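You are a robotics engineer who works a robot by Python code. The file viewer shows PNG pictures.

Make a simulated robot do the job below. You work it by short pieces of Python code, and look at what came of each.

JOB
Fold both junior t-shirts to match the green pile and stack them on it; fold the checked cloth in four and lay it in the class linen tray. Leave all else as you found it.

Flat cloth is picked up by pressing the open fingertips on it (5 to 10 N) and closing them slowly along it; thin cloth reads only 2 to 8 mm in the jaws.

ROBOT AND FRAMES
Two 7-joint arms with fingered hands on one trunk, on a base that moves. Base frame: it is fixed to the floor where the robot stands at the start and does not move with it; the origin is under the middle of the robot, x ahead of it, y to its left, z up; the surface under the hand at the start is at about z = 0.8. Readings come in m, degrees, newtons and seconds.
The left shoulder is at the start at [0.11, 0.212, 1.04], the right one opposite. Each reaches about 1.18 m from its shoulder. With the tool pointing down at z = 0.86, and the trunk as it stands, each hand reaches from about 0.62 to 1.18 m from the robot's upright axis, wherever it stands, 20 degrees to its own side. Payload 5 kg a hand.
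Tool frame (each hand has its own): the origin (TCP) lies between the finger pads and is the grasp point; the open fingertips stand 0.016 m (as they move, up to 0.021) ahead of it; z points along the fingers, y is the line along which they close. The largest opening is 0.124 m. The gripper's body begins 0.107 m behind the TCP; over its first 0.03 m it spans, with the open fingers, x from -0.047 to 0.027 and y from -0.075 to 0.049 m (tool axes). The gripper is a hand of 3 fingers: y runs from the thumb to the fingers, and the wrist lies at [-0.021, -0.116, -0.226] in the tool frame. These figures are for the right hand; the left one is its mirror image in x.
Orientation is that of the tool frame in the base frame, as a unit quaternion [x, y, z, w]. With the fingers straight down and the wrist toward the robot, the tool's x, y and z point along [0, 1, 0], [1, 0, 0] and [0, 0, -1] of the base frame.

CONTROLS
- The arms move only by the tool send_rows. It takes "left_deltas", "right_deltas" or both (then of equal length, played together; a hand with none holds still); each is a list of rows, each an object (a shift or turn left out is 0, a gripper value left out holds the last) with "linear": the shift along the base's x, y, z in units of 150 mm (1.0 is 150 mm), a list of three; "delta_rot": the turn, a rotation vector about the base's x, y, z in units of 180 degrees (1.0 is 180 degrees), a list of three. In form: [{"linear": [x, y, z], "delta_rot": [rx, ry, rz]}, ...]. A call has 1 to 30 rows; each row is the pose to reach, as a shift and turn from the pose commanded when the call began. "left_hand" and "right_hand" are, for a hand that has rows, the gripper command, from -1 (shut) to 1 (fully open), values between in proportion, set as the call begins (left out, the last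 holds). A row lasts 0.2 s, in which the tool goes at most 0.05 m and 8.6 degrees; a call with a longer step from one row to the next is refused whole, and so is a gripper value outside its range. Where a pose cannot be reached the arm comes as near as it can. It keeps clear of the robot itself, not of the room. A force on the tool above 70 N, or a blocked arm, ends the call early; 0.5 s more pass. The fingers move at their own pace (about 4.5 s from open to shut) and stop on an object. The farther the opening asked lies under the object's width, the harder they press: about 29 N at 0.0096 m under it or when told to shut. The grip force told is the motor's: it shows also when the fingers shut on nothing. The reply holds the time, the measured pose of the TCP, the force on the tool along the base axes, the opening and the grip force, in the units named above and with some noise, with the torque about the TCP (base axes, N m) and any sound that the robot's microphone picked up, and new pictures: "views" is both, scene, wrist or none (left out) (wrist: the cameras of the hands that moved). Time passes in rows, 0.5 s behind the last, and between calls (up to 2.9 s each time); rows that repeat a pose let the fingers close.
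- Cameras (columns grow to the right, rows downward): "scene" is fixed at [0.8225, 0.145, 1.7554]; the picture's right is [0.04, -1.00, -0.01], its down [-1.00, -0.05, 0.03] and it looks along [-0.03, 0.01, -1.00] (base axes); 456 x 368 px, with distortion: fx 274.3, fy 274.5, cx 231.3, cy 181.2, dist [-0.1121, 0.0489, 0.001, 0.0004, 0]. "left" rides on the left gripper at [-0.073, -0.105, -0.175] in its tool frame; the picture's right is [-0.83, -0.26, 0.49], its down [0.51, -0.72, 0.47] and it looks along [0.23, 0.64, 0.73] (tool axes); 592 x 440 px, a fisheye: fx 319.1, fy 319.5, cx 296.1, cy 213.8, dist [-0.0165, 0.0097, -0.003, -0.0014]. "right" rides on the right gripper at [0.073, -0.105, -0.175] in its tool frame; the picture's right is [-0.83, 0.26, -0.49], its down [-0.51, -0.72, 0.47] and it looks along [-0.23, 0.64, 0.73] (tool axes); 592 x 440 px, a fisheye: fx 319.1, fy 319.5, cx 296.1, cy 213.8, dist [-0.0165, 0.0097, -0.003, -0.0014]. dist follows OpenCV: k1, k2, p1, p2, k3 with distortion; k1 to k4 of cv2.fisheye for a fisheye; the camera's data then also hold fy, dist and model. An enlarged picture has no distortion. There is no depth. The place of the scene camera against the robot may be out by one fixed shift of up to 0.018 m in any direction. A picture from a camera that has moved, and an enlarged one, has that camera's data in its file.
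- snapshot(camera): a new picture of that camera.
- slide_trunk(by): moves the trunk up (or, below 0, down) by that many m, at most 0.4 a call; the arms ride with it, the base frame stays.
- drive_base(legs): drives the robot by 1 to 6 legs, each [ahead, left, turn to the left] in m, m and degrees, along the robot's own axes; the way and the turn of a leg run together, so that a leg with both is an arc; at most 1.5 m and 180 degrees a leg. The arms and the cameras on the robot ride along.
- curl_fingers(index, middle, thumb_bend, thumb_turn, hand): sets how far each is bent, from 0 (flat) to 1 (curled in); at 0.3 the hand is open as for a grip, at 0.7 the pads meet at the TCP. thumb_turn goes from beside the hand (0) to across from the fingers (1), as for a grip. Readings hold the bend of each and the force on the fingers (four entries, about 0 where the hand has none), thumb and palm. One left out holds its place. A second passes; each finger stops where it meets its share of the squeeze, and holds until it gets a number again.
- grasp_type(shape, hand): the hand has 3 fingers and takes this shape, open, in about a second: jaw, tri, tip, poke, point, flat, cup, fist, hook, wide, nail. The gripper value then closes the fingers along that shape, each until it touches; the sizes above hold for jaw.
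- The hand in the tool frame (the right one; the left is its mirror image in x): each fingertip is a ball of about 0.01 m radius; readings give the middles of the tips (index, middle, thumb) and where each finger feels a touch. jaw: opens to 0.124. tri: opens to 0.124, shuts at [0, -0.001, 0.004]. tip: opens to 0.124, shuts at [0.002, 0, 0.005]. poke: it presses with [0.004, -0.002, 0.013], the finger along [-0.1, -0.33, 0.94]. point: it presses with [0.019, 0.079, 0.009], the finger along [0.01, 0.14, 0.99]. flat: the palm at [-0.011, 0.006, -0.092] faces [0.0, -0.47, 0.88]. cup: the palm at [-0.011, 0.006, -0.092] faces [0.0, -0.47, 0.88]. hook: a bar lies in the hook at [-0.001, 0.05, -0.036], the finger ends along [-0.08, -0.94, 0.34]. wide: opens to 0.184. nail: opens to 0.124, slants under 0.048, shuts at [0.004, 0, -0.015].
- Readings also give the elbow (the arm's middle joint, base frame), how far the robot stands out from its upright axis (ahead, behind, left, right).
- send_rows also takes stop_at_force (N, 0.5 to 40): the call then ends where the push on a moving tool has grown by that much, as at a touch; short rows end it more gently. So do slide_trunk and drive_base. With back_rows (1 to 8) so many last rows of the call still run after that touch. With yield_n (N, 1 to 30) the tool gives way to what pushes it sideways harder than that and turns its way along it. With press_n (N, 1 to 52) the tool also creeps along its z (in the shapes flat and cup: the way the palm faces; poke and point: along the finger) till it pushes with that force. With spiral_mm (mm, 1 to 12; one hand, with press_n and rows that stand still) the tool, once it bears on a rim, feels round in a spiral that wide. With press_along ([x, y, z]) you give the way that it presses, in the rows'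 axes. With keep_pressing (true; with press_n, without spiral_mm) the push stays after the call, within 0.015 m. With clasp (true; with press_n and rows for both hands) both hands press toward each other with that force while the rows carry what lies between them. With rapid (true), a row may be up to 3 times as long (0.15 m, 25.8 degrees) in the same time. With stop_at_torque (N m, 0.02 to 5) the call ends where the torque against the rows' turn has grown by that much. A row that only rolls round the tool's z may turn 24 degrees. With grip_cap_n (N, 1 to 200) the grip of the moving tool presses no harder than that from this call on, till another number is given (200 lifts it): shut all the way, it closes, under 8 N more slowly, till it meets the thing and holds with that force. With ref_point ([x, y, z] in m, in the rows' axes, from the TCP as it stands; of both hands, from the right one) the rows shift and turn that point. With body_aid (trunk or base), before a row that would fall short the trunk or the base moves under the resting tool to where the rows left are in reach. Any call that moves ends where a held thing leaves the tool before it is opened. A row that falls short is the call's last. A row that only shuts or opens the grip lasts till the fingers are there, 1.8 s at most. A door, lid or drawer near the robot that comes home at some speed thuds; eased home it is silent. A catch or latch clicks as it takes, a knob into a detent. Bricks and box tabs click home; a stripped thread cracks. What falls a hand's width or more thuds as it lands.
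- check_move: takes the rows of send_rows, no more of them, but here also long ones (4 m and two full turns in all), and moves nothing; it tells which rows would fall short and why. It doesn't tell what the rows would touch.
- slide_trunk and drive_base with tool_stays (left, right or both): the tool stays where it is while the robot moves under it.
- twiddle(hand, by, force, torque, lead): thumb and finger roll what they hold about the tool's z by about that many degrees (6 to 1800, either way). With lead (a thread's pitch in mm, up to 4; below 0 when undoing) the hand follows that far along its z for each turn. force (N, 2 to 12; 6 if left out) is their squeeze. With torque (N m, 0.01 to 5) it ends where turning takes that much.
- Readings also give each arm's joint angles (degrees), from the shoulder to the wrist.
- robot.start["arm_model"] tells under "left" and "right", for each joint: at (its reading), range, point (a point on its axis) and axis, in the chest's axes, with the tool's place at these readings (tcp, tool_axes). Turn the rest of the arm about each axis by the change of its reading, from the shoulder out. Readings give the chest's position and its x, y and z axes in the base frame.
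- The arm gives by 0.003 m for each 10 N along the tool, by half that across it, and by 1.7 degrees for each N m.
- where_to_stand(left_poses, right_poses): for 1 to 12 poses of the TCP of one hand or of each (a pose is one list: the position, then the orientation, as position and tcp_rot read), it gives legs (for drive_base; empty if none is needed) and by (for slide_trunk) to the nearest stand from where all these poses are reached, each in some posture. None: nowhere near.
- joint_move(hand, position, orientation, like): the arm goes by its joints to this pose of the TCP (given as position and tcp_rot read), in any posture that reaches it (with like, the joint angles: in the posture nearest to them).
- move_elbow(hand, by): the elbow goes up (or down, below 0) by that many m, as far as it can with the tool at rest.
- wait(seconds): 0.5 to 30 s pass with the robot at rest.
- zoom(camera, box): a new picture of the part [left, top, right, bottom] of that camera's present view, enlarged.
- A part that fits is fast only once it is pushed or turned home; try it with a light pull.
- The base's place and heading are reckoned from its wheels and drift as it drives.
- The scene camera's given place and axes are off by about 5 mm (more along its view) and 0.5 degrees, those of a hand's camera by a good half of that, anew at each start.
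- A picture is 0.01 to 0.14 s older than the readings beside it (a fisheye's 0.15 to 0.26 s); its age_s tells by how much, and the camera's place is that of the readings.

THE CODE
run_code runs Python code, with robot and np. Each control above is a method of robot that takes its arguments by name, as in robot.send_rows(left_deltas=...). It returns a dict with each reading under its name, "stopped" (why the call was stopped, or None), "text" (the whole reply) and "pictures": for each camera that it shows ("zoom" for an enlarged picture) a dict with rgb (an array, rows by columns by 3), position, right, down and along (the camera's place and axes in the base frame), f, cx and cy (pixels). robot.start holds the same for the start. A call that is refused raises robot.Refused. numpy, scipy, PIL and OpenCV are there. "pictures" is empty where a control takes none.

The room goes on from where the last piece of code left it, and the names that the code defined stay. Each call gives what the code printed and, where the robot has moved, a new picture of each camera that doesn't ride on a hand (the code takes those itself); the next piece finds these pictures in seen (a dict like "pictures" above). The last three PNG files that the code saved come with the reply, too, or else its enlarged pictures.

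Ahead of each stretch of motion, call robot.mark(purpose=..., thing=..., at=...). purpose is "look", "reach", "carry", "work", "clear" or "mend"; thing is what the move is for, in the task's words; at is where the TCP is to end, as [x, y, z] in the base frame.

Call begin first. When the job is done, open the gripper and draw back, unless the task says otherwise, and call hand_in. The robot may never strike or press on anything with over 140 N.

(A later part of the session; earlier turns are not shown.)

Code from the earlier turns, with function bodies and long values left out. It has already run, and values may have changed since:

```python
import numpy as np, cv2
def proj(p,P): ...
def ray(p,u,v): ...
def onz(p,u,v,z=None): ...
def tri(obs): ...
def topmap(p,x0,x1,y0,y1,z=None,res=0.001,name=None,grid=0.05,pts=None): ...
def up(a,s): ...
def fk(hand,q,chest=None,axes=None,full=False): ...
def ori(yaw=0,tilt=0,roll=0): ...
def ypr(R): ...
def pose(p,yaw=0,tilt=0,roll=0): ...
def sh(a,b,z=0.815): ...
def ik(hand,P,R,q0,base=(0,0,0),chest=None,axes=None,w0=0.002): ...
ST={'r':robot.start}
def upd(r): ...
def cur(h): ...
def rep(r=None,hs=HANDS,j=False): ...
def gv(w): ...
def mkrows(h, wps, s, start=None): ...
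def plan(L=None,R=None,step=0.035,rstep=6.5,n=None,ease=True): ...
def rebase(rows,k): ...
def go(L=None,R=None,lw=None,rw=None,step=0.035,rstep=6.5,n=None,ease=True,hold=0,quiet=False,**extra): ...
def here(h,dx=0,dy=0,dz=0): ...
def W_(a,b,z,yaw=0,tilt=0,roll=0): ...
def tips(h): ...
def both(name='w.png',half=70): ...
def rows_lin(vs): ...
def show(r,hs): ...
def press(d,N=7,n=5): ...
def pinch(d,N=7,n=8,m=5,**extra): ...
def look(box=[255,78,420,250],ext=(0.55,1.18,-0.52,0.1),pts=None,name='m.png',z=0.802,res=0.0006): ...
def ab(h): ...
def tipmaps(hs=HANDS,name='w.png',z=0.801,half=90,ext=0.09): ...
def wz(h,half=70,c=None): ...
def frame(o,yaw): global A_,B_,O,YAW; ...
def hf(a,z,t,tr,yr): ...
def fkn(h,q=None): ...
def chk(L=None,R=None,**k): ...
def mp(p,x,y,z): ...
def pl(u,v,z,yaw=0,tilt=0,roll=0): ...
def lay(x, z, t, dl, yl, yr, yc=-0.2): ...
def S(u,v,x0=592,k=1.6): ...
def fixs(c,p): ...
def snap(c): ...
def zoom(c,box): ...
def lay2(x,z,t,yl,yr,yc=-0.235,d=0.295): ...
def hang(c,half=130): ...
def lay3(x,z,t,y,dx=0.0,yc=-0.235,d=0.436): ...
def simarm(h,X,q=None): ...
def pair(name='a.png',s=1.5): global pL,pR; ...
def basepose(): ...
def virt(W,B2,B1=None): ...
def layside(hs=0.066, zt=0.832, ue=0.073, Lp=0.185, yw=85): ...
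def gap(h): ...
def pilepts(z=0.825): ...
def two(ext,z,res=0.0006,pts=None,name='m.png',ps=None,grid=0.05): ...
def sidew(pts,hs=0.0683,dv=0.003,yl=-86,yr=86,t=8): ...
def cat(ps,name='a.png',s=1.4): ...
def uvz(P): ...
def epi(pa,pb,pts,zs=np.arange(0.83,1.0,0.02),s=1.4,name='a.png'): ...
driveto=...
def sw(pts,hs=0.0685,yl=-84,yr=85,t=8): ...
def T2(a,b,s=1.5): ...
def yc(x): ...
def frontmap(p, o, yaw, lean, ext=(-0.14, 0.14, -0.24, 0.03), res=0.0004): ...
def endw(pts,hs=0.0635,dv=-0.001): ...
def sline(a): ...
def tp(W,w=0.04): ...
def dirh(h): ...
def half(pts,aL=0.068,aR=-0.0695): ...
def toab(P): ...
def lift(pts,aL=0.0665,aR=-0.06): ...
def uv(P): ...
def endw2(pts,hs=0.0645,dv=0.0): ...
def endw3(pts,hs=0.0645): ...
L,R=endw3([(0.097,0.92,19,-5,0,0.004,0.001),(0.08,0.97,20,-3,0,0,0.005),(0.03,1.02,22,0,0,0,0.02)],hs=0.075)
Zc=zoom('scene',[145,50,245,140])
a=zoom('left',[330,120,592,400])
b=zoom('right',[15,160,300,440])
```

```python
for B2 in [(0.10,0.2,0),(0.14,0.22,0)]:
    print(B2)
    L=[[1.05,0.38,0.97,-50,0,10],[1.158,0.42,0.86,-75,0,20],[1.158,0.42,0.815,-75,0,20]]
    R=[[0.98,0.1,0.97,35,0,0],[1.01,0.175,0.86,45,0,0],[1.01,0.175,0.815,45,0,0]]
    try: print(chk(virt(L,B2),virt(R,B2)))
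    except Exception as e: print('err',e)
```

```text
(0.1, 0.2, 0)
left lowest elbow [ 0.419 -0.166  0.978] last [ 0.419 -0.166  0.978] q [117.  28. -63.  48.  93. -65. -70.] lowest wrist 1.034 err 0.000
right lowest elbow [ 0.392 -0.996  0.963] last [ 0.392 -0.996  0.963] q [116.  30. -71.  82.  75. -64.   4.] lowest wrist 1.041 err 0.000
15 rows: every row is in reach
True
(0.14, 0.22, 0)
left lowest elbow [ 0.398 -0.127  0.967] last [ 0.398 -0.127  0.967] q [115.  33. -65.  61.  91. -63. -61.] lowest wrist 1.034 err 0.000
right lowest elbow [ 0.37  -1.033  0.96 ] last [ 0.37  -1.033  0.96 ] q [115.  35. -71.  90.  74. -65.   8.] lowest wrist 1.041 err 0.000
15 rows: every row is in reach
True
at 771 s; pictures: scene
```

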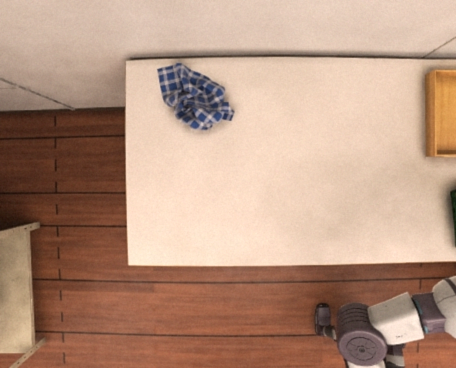

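```python
robot.mark(purpose='reach',thing='checked cloth (two corners)',at=[1.158,0.42,0.815])
driveto(0.10,0.18,0)
print(basepose(),cur('left')[0],cur('right')[0])
L=[[1.03,0.30,1.0,-35,0,6],[1.10,0.43,0.93,-65,0,16]]
R=[[0.985,0.05,0.99,38,0,0],[0.985,0.13,0.92,42,0,0]]
if chk(L,R):
    go(L,R,lw=0.035,rw=0.025)
    pair()
    two((0.92,1.26,0.12,0.5),0.803,res=0.00045,name='w.png')
```

```text
t 778.0 stopped None base [0.099, 0.1552, -0.3] chest [0.1896, 0.1577, 1.0572]
  left [0.9445, 0.1418, 1.0206] ypr [-9.2 -0.   0.2] F [0.2, 0.3, -0.1] w 0.0655 g 0.0 ff [0.0, 0.0, 0.1, 0.0, 0.0, 0.0]
  right [0.9906, -0.0635, 1.0201] ypr [34.3 -0.2  0.1] F [0.1, 0.1, 0.1] w 0.0651 g 0.0 ff [0.0, 0.0, 0.0, 0.0, 0.1, 0.0]
  > stops so far: 1
[0.98, 0.3, 0.48, 0.61]
[ 0.099   0.1552 -0.3   ] [0.9445 0.1418 1.0206] [ 0.9906 -0.0635  1.0201]
left lowest elbow [0.606 0.634 1.024] last [0.606 0.634 1.024] q [123.  38. -64.  62.  91. -72. -50.] lowest wrist 1.153 err 0.000
right lowest elbow [ 0.629 -0.276  1.014] last [ 0.629 -0.276  1.014] q [122.  31. -69.  86.  77. -71.  11.] lowest wrist 1.146 err 0.000
13 rows: every row is in reach
t 781.7 stopped None base [0.099, 0.1553, -0.3] chest [0.1896, 0.158, 1.0575]
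  left [1.1008, 0.4297, 0.9287] ypr [-64.9   0.3  16. ] F [0.4, 0.1, 0.0] w 0.0337 g 0.0 ff [0.0, 0.1, 0.1, 0.0, 0.0, 0.0]
  right [0.9853, 0.1305, 0.9199] ypr [41.7 -0.2 -0.1] F [0.1, -0.1, -0.2] w 0.0243 g 0.0 ff [0.1, 0.0, 0.0, 0.1, 0.0, 0.0]
  > left joints allow a turn about the tool's z of: [50.0, -200.0]
  > right joints allow a turn about the tool's z of: [170.0, -100.0]
  > stops so far: 1
at 782 s; pictures: scene, a.png, w.png
```

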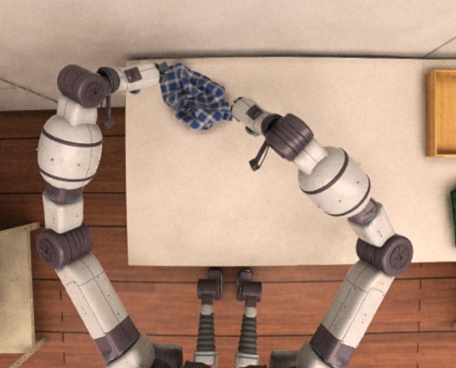

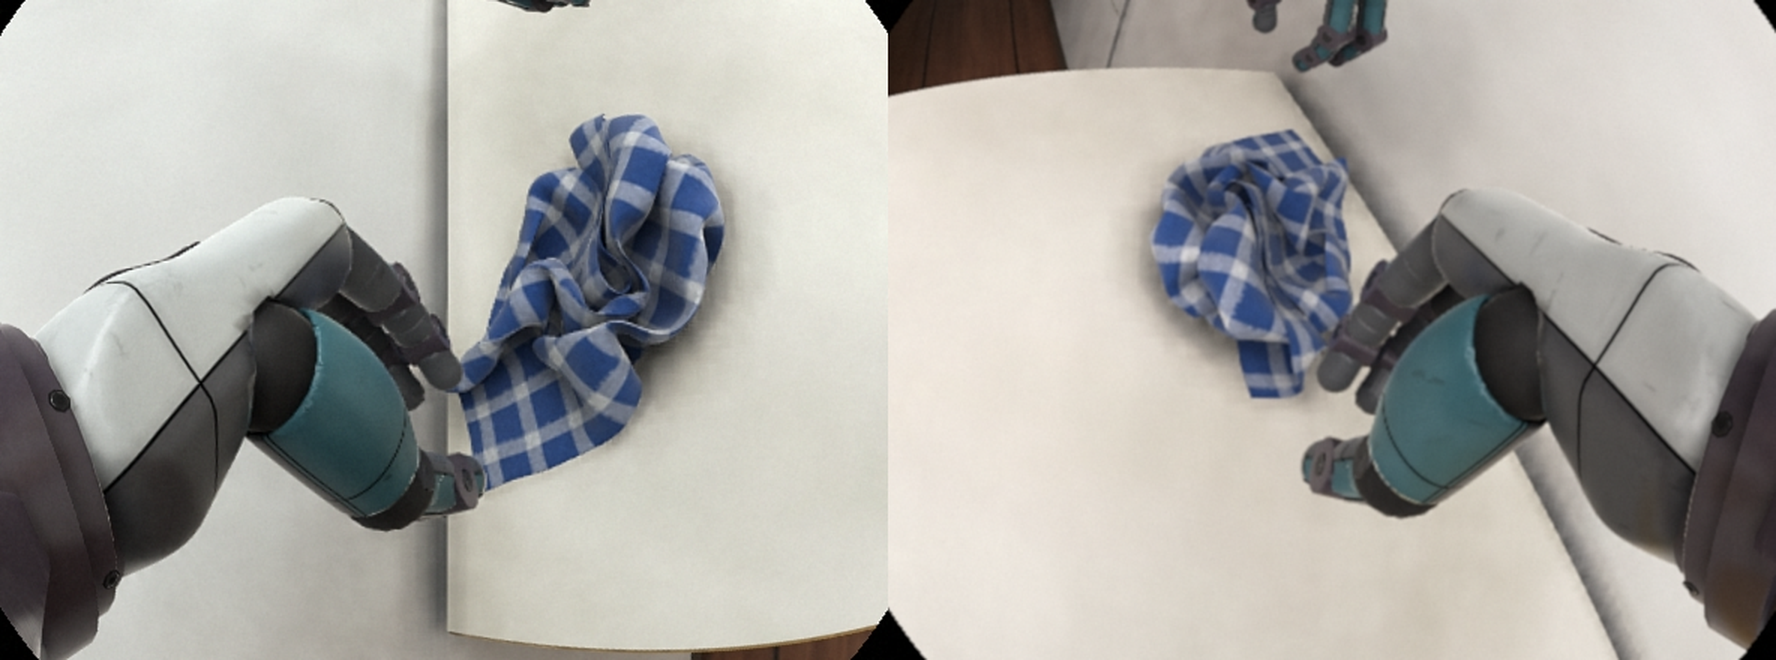

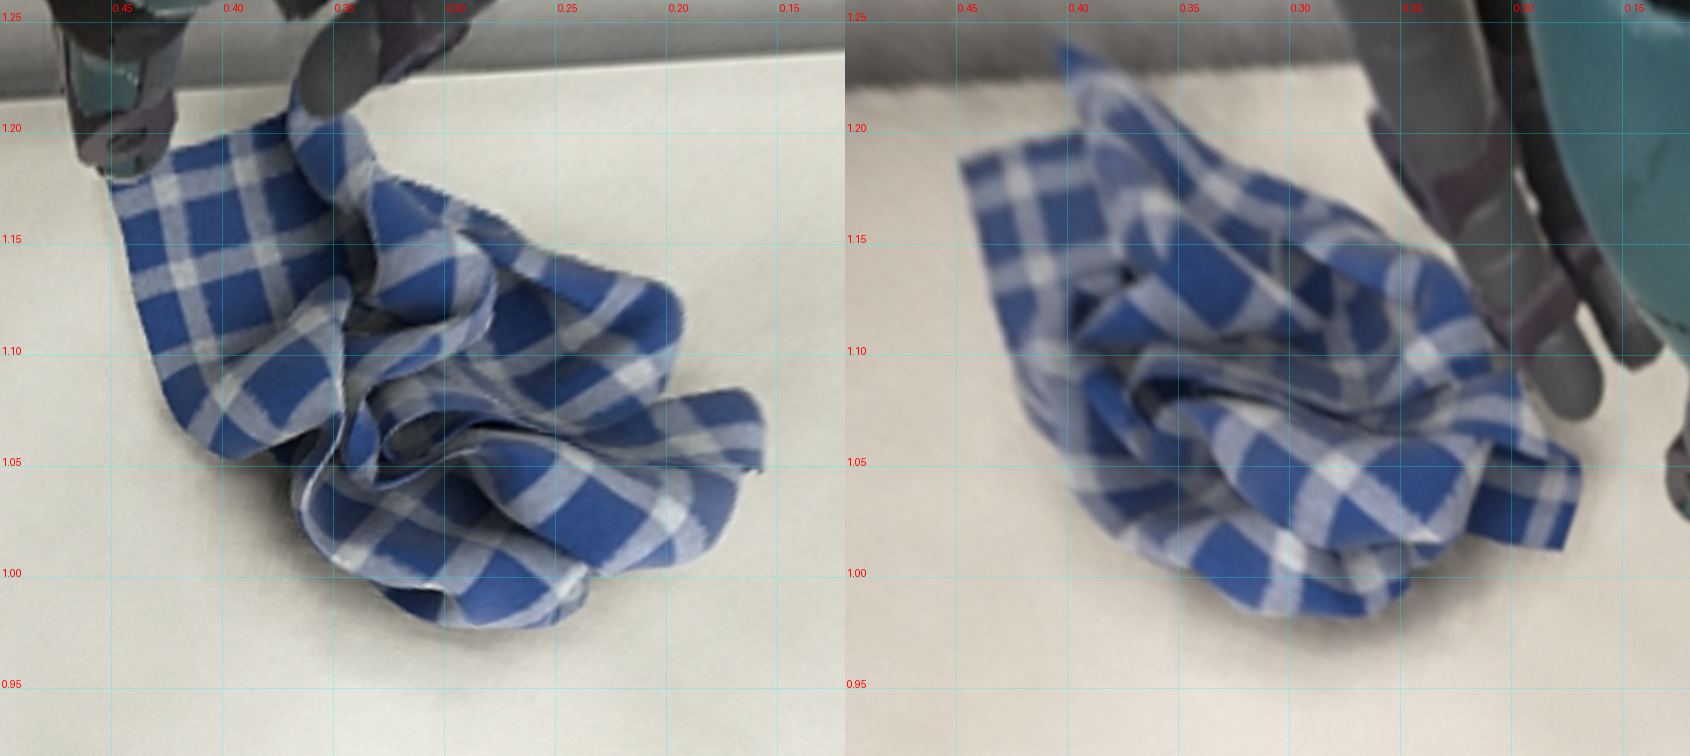

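```python
a=zoom('left',[280,60,500,340]);b=zoom('right',[160,70,340,280])
cat([a,b],'w.png',1.6)
a2=zoom('right',[210,170,320,280]);b2=zoom('right',[230,70,340,180])
cat([a2,b2],'m.png',1.4)
```

```text
at 782 s; pictures: w.png, m.png
```

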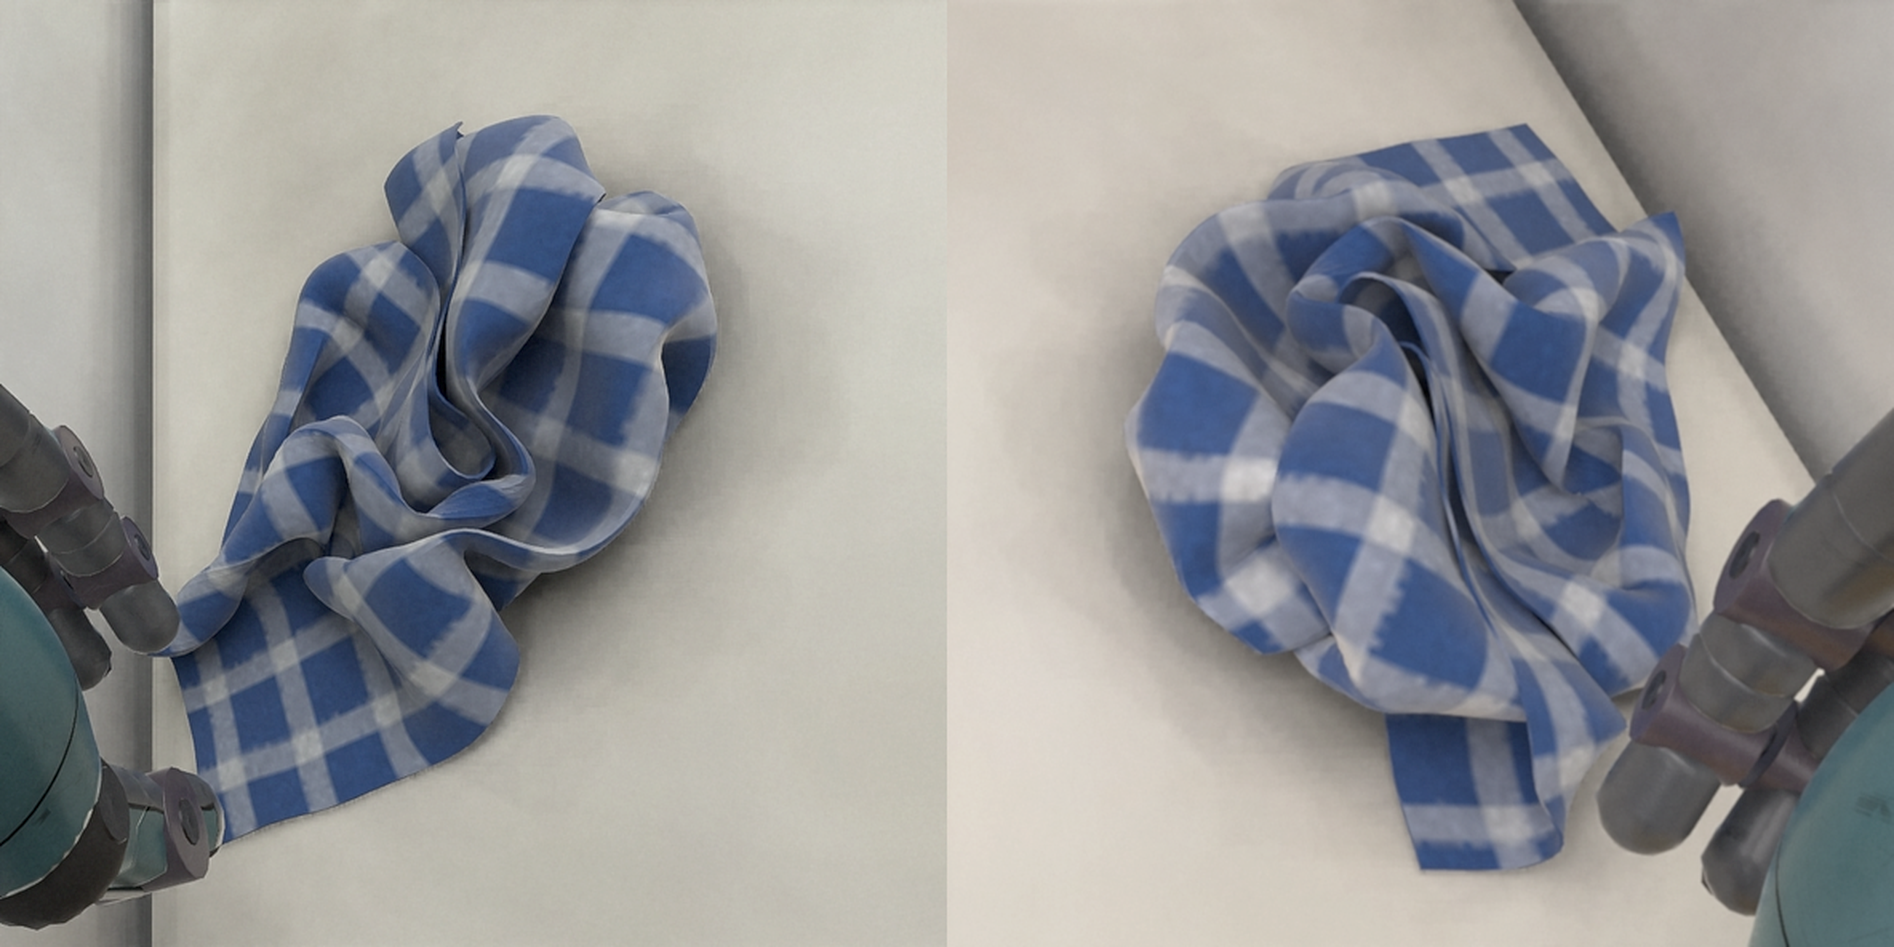

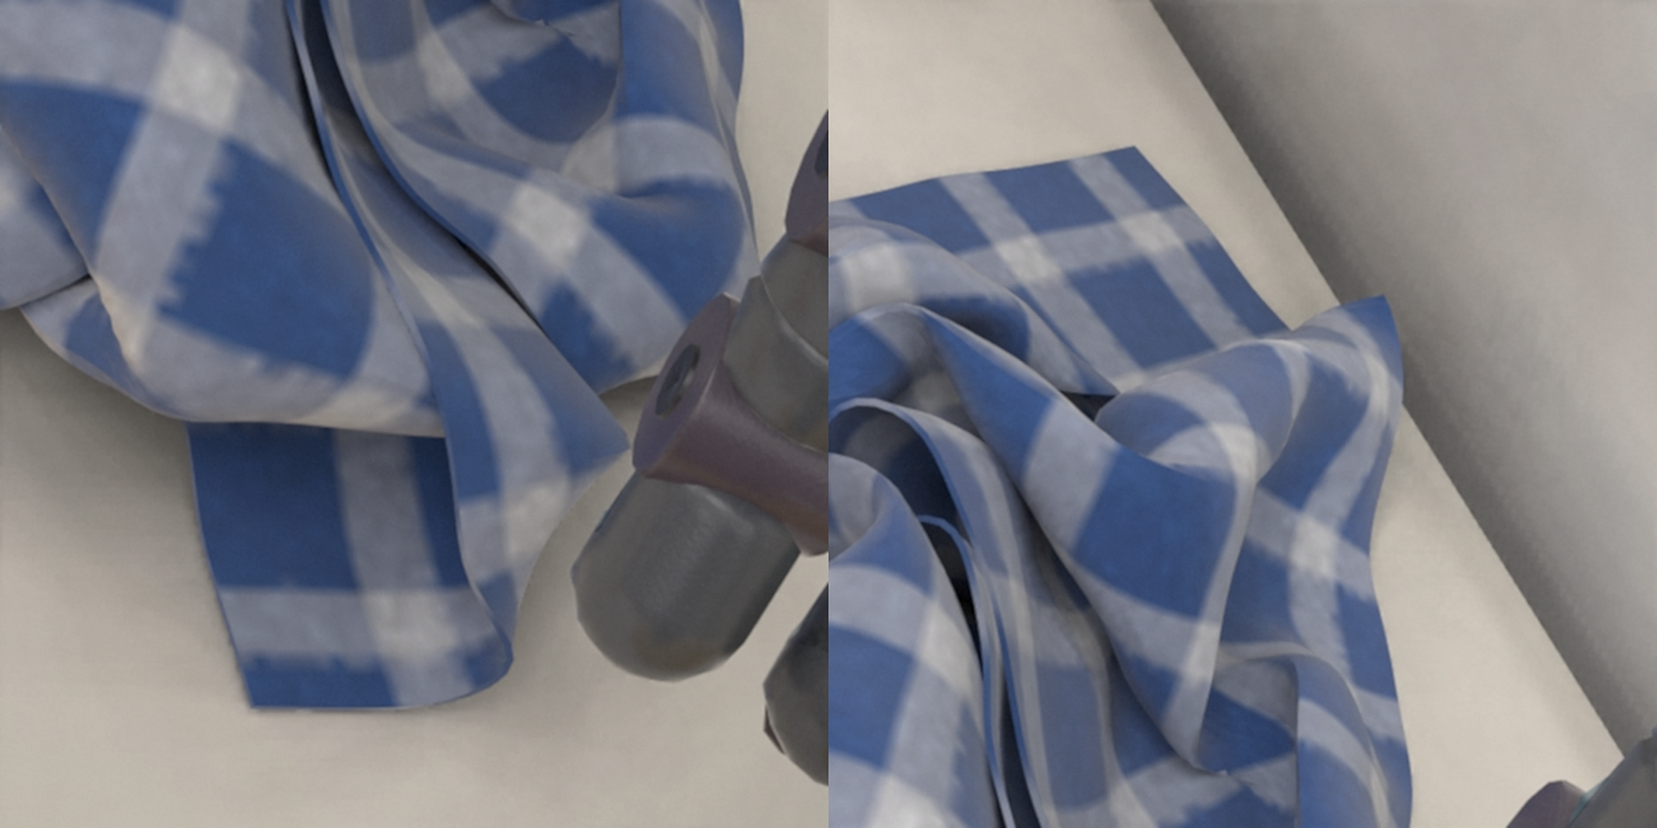

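```python
Lg=[1.166,0.423,0.848,-88,0,12];Rg=[1.024,0.184,0.85,10,0,0]
L=[[1.15,0.428,0.885,-82,0,13],Lg];R=[[1.005,0.165,0.885,20,0,0],Rg]
ok=chk(L+[np.array(Lg)-[0,0,0.035,0,0,0]],R+[np.array(Rg)-[0,0,0.035,0,0,0]])
if ok:
    go(L,R)
    pair();tipmaps(z=0.801)
```

```text
left lowest elbow [0.614 0.621 1.022] last [0.678 0.459 1.04 ] q [ 126.   13.  -60.    6.   98.  -85. -101.] lowest wrist 1.039 err 0.021
right lowest elbow [ 0.653 -0.21   0.979] last [ 0.653 -0.21   0.979] q [119.  23. -76.  83.  52. -74.  50.] lowest wrist 1.041 err 0.000
8 rows: left hand would fall short: row 5, 6, 7, 8 (row 5: the arm is stretched; short by 0.004 m and 1.0 degrees; the last pose is in reach with the trunk moved by -0.1 m; with body_aid the robot looks for a place from which the rows are in reach)
left fingertips at the last pose, as now bent (base frame): [[1.16, 0.396, 0.807], [1.183, 0.397, 0.812], [1.166, 0.451, 0.81]]
right fingertips at the last pose, as now bent (base frame): [[1.044, 0.195, 0.81], [1.049, 0.172, 0.81], [1.001, 0.179, 0.811]]
at 782 s; pictures: scene
```

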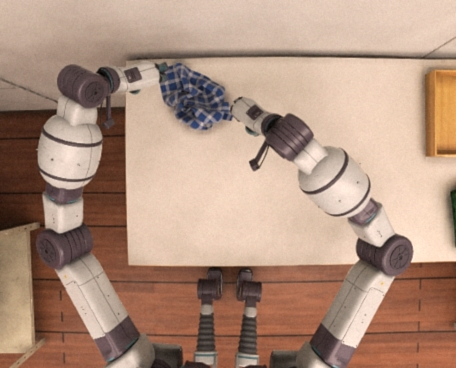

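```python
for Lg in ([1.166,0.423,0.848,-80,0,18],[1.166,0.423,0.848,-85,0,20],[1.166,0.423,0.848,-76,0,16]):
    L=[[1.15,0.428,0.885,Lg[3]+3,0,Lg[5]],Lg]
    print(Lg,chk(L+[np.array(Lg)-[0,0,0.035,0,0,0]],None))
```

```text
left lowest elbow [0.656 0.531 0.998] last [0.656 0.531 0.998] q [120.  24. -60.  31.  96. -73. -85.] lowest wrist 1.034 err 0.000
5 rows: every row is in reach
[1.166, 0.423, 0.848, -80, 0, 18] True
left lowest elbow [0.657 0.527 0.999] last [0.657 0.527 0.999] q [120.  23. -59.  30.  98. -74. -91.] lowest wrist 1.032 err 0.000
6 rows: every row is in reach
[1.166, 0.423, 0.848, -85, 0, 20] True
left lowest elbow [0.656 0.53  0.999] last [0.656 0.53  0.999] q [120.  24. -61.  32.  95. -72. -80.] lowest wrist 1.036 err 0.000
5 rows: every row is in reach
[1.166, 0.423, 0.848, -76, 0, 16] True
at 782 s; pictures: scene
```

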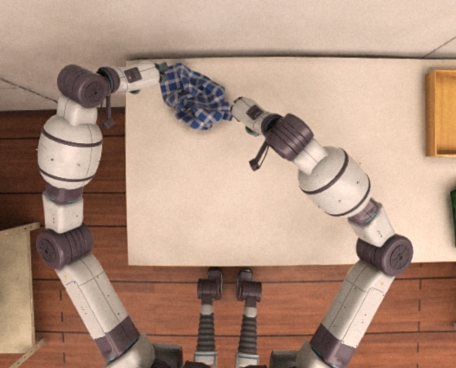

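```python
Lg=[1.169,0.424,0.848,-80,0,17]
L=[[1.15,0.428,0.885,-76,0,17],Lg]
if chk(L+[np.array(Lg)-[0,0,0.035,0,0,0]],R+[np.array(Rg)-[0,0,0.035,0,0,0]]):
    go(L,R)
    pair();tipmaps(z=0.801)
```

```text
left lowest elbow [0.662 0.514 1.007] last [0.662 0.514 1.007] q [121.  22. -60.  27.  97. -74. -87.] lowest wrist 1.035 err 0.000
right lowest elbow [ 0.653 -0.21   0.979] last [ 0.653 -0.21   0.979] q [119.  23. -76.  83.  52. -74.  50.] lowest wrist 1.041 err 0.000
8 rows: every row is in reach
t 783.9 stopped None base [0.099, 0.1553, -0.3] chest [0.1896, 0.158, 1.0576]
  left [1.1694, 0.4251, 0.8481] ypr [-80.1  -0.4  16.9] F [0.4, 0.3, 0.1] w 0.0337 g 0.1 ff [0.0, 0.0, 0.0, 0.0, 0.0, 0.0]
  right [1.0247, 0.1841, 0.8494] ypr [10.2  0.4  0. ] F [0.0, -0.1, -0.1] w 0.0243 g 0.1 ff [0.1, 0.0, 0.1, 0.1, 0.0, 0.0]
  > left joints allow a turn about the tool's z of: [0.0, -190.0]
  > right joints allow a turn about the tool's z of: [120.0, -110.0]
  > stops so far: 1
at 784 s; pictures: scene, a.png, w.png
```

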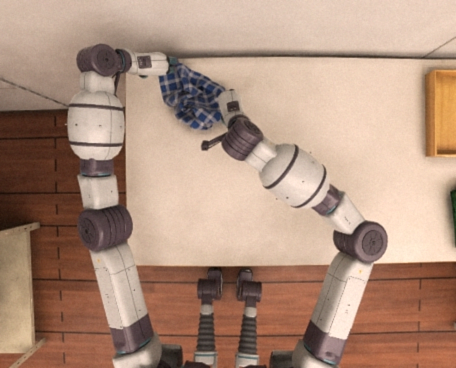

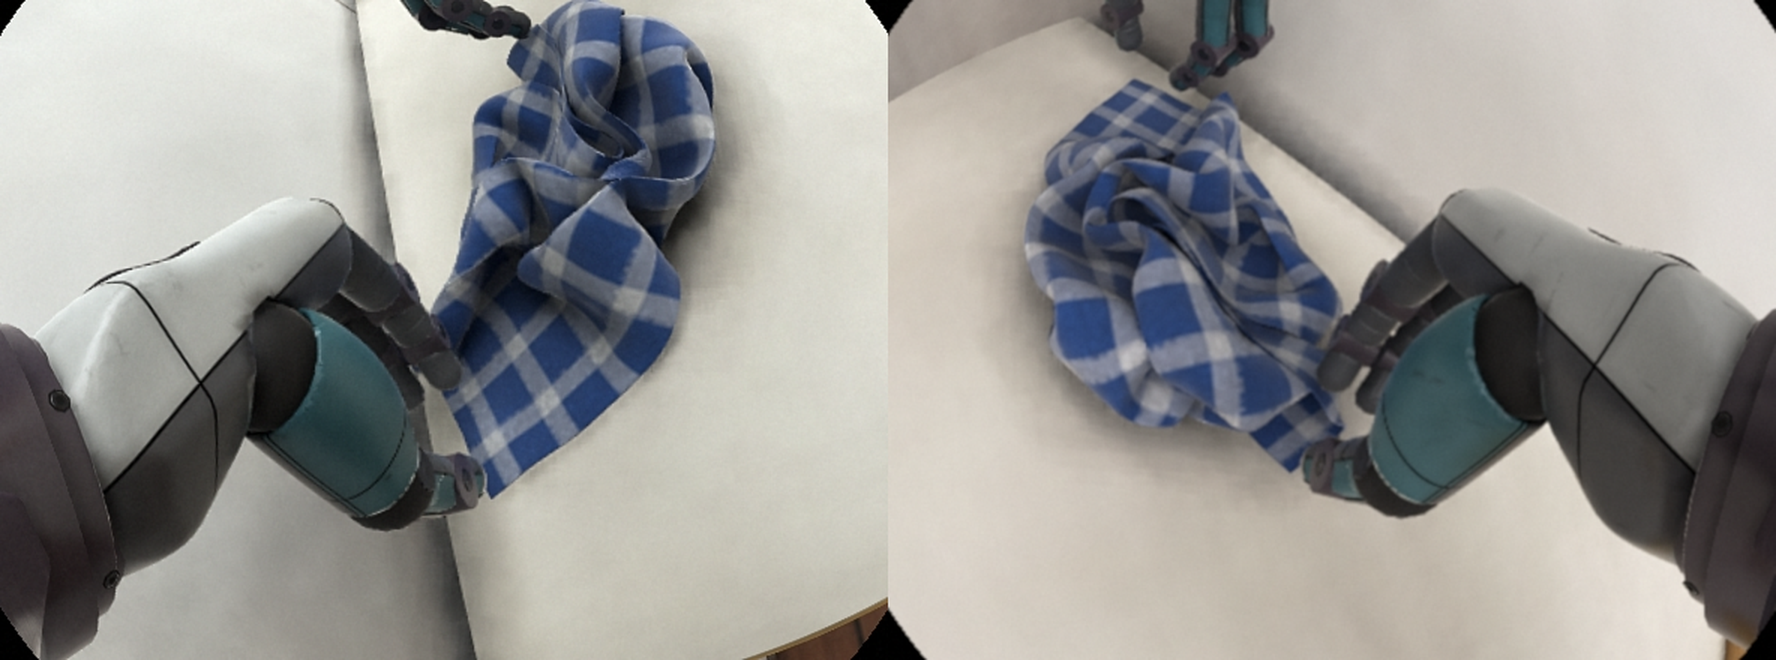

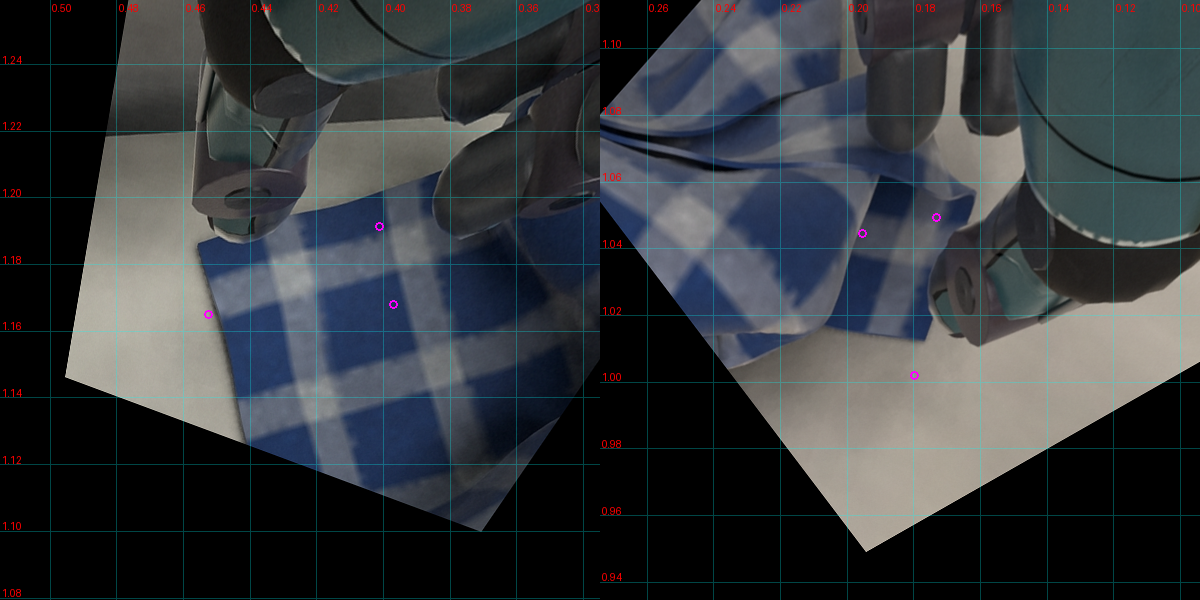

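```python
go([here('left',-0.001,0.002,-0.03)],[here('right',0.001,-0.002,-0.031)],n=4,quiet=True)
press({'left':[0,0,0],'right':[0,0,0]},6,5)
print(tips('left'),tips('right'))
dl,dr=dirh('left'),dirh('right')
pinch({'left':0.012*dl,'right':0.004*dr},6,n=9,m=5,grip_cap_n=17)
print(gap('left'),gap('right'))
pair()
```

```text
t 787.5 stopped None base [0.0991, 0.1553, -0.3] chest [0.1884, 0.1581, 1.0574]
  left [1.1692, 0.4259, 0.8152] ypr [-80.    0.1  17. ] F [0.4, 0.4, 6.1] w 0.0333 g 0.1 ff [6.1, 0.0, 0.2, 0.0, 0.0, 0.0]
  right [1.0249, 0.1821, 0.8134] ypr [10.3  0.7  0.2] F [0.7, 0.5, 3.5] w 0.0244 g 0.0 ff [0.0, 0.0, 0.0, 0.0, 0.0, 0.1]
  > stops so far: 1
[[1.16734293 0.39885896 0.80813433]
 [1.19107783 0.40202502 0.814704  ]
 [1.16481507 0.45334843 0.81099929]] [[1.04495081 0.19348384 0.8087071 ]
 [1.04969659 0.17127397 0.80884627]
 [1.00146437 0.17826054 0.80899096]]
t 789.8 stopped None base [0.099, 0.1553, -0.3] chest [0.1882, 0.1577, 1.0574]
  left [1.1717, 0.4136, 0.8155] ypr [-80.1  -0.   17.1] F [1.0, -1.5, 6.1] w 0.0 g 17.1 ff [0.0, 0.0, 0.0, 0.1, 0.0, 0.1]
  right [1.0285, 0.1816, 0.8131] ypr [10.2  0.7  0.3] F [1.0, -0.8, 5.8] w 0.0 g 16.5 ff [0.0, 0.1, 0.0, 0.1, 0.0, 0.1]
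  > stops so far: 1
[0.0099 0.0084] [0.011  0.0073]
at 791 s; pictures: scene, a.png
```

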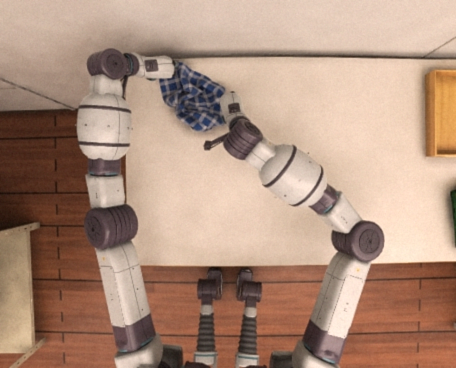

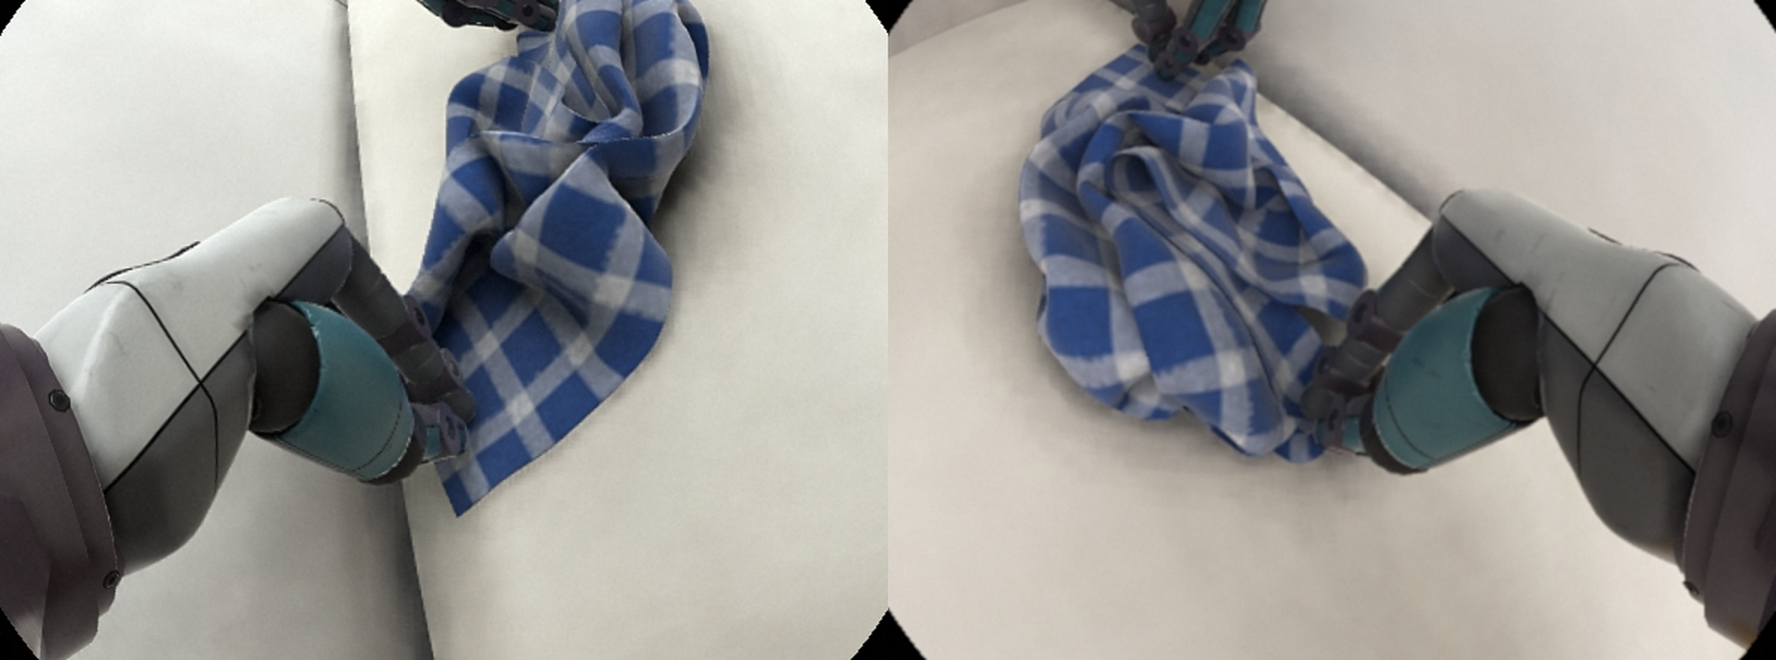

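```python
a=zoom('left',[240,230,380,370]);b=zoom('right',[212,215,352,355])
cat([a,b],'w.png',1.4)
c=zoom('right',[130,0,250,90]);d=zoom('left',[290,0,410,70]);cat([c,d],'m.png',1.2)
print(tips('left'),tips('right'))
for k in ST['r']:
    if 'touch' in k or 'bend' in k: print(k,ST['r'][k])
```

```text
[[1.16628561 0.4071804  0.80818337]
 [1.1868338  0.41227329 0.81708361]
 [1.1731446  0.41842004 0.81295042]] [[1.03204824 0.1932378  0.80821515]
 [1.03298828 0.16708162 0.80975159]
 [1.02325512 0.17996137 0.80903231]]
left_bend [0.7, 0.71, 0.7, 1.0]
right_bend [0.7, 0.72, 0.7, 1.0]
right_touch [[0.0137, 0.014, 0.0172], None, None]
left_touch [[-0.0142, 0.0267, 0.0157], None, None]
at 795 s; pictures: w.png, m.png
```

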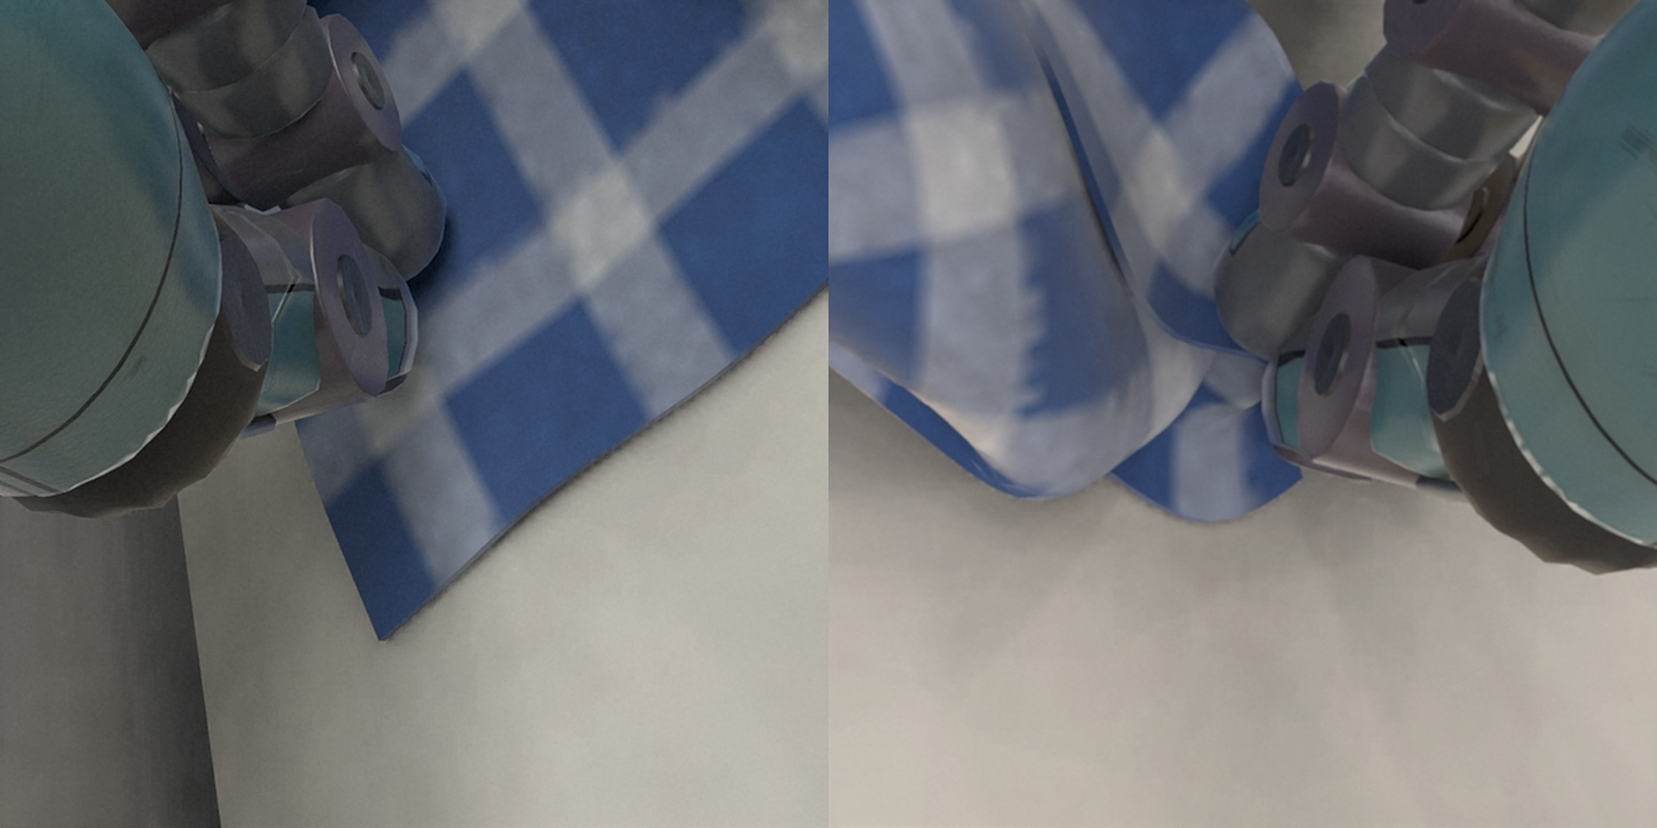

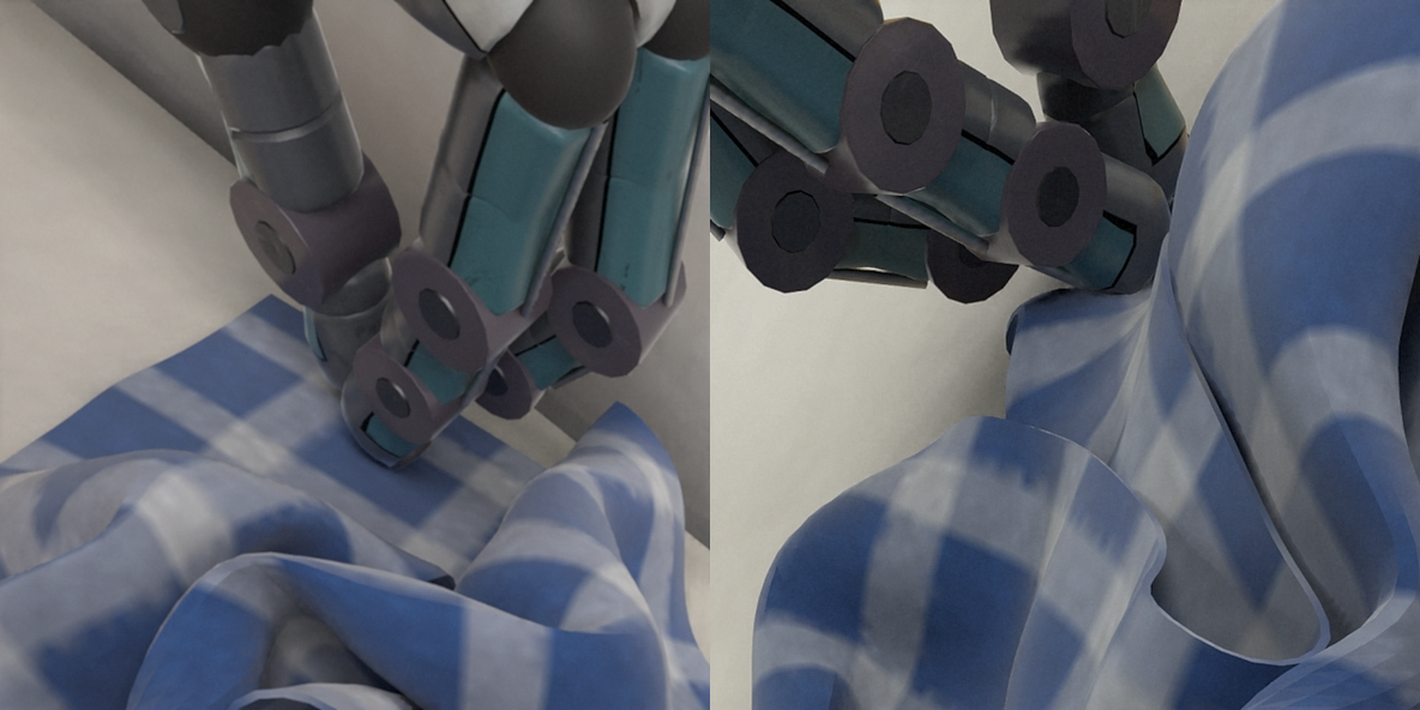

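```python
robot.mark(purpose='mend',thing='checked cloth (missed pinch at far corner)',at=[1.168,0.42,0.815])
go([here('left',0,0.004,0.03)],[here('right',-0.004,-0.012,0.03)],n=4)
print(gap('right'))
b=zoom('right',[190,190,380,380]);d=zoom('left',[280,0,450,130]);cat([b,d],'w.png',1.2)
```

```text
t 797.2 stopped None base [0.099, 0.1553, -0.3] chest [0.1892, 0.1582, 1.0574]
  left [1.1719, 0.4188, 0.8414] ypr [-80.2  -0.3  17. ] F [0.5, 0.1, -0.1] w 0.0 g 3.2 ff [0.1, 0.0, 0.1, 0.0, 0.1, 0.0]
  right [1.0253, 0.1702, 0.8393] ypr [10.2  0.5  0.1] F [0.0, 0.0, -0.1] w 0.0 g 14.8 ff [0.0, 0.1, 0.0, 0.1, 0.1, 0.1]
  > left joints allow a turn about the tool's z of: [0.0, -190.0]
  > right joints allow a turn about the tool's z of: [120.0, -120.0]
  > stops so far: 1
[0.0126 0.0084]
at 798 s; pictures: scene, w.png
```

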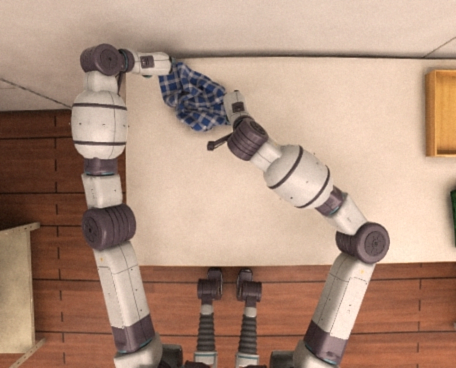

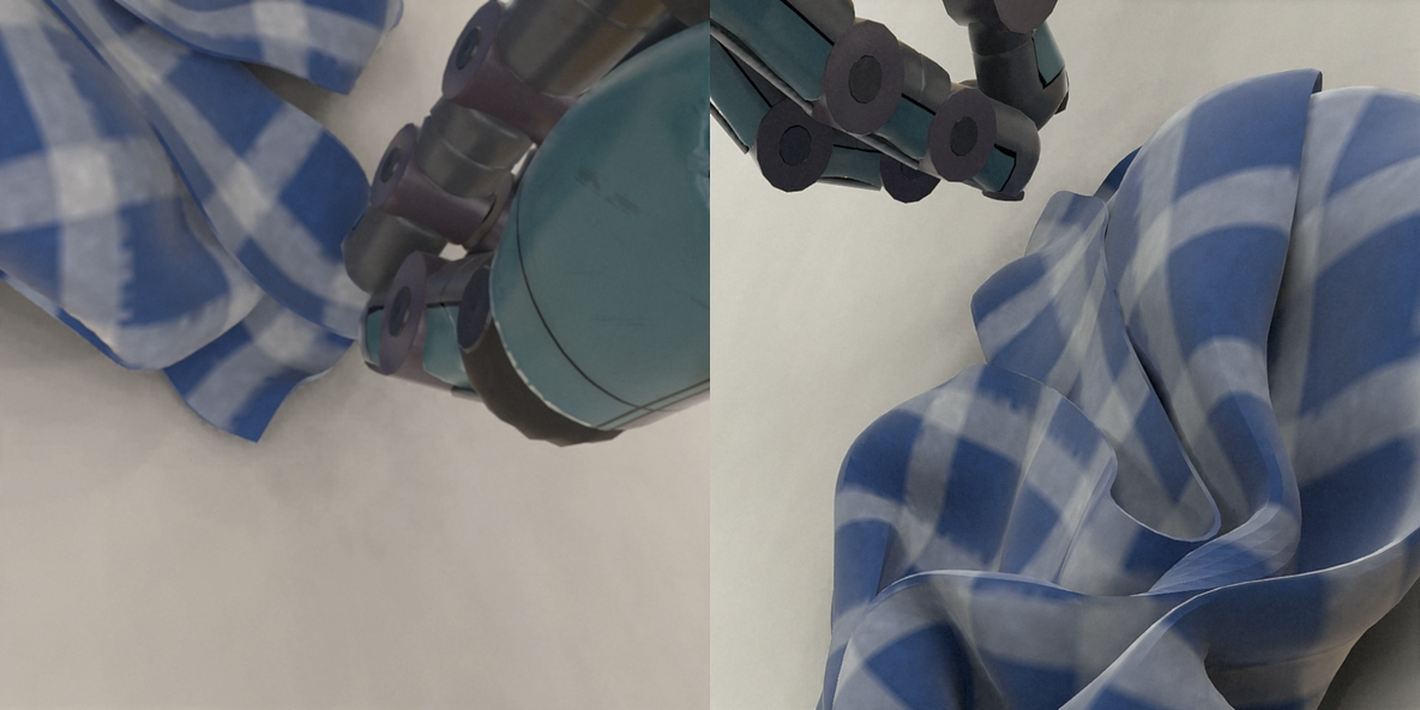

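```python
pair()
b=zoom('right',[220,130,340,250]);d=zoom('left',[290,20,400,110]);cat([b,d],'w.png',1.4)
Zc=zoom('scene',[145,50,245,140])
topmap(Zc,0.92,1.26,0.12,0.5,z=0.805,res=0.0004,name='m.png')
```

```text
at 798 s; pictures: a.png, w.png, m.png
```

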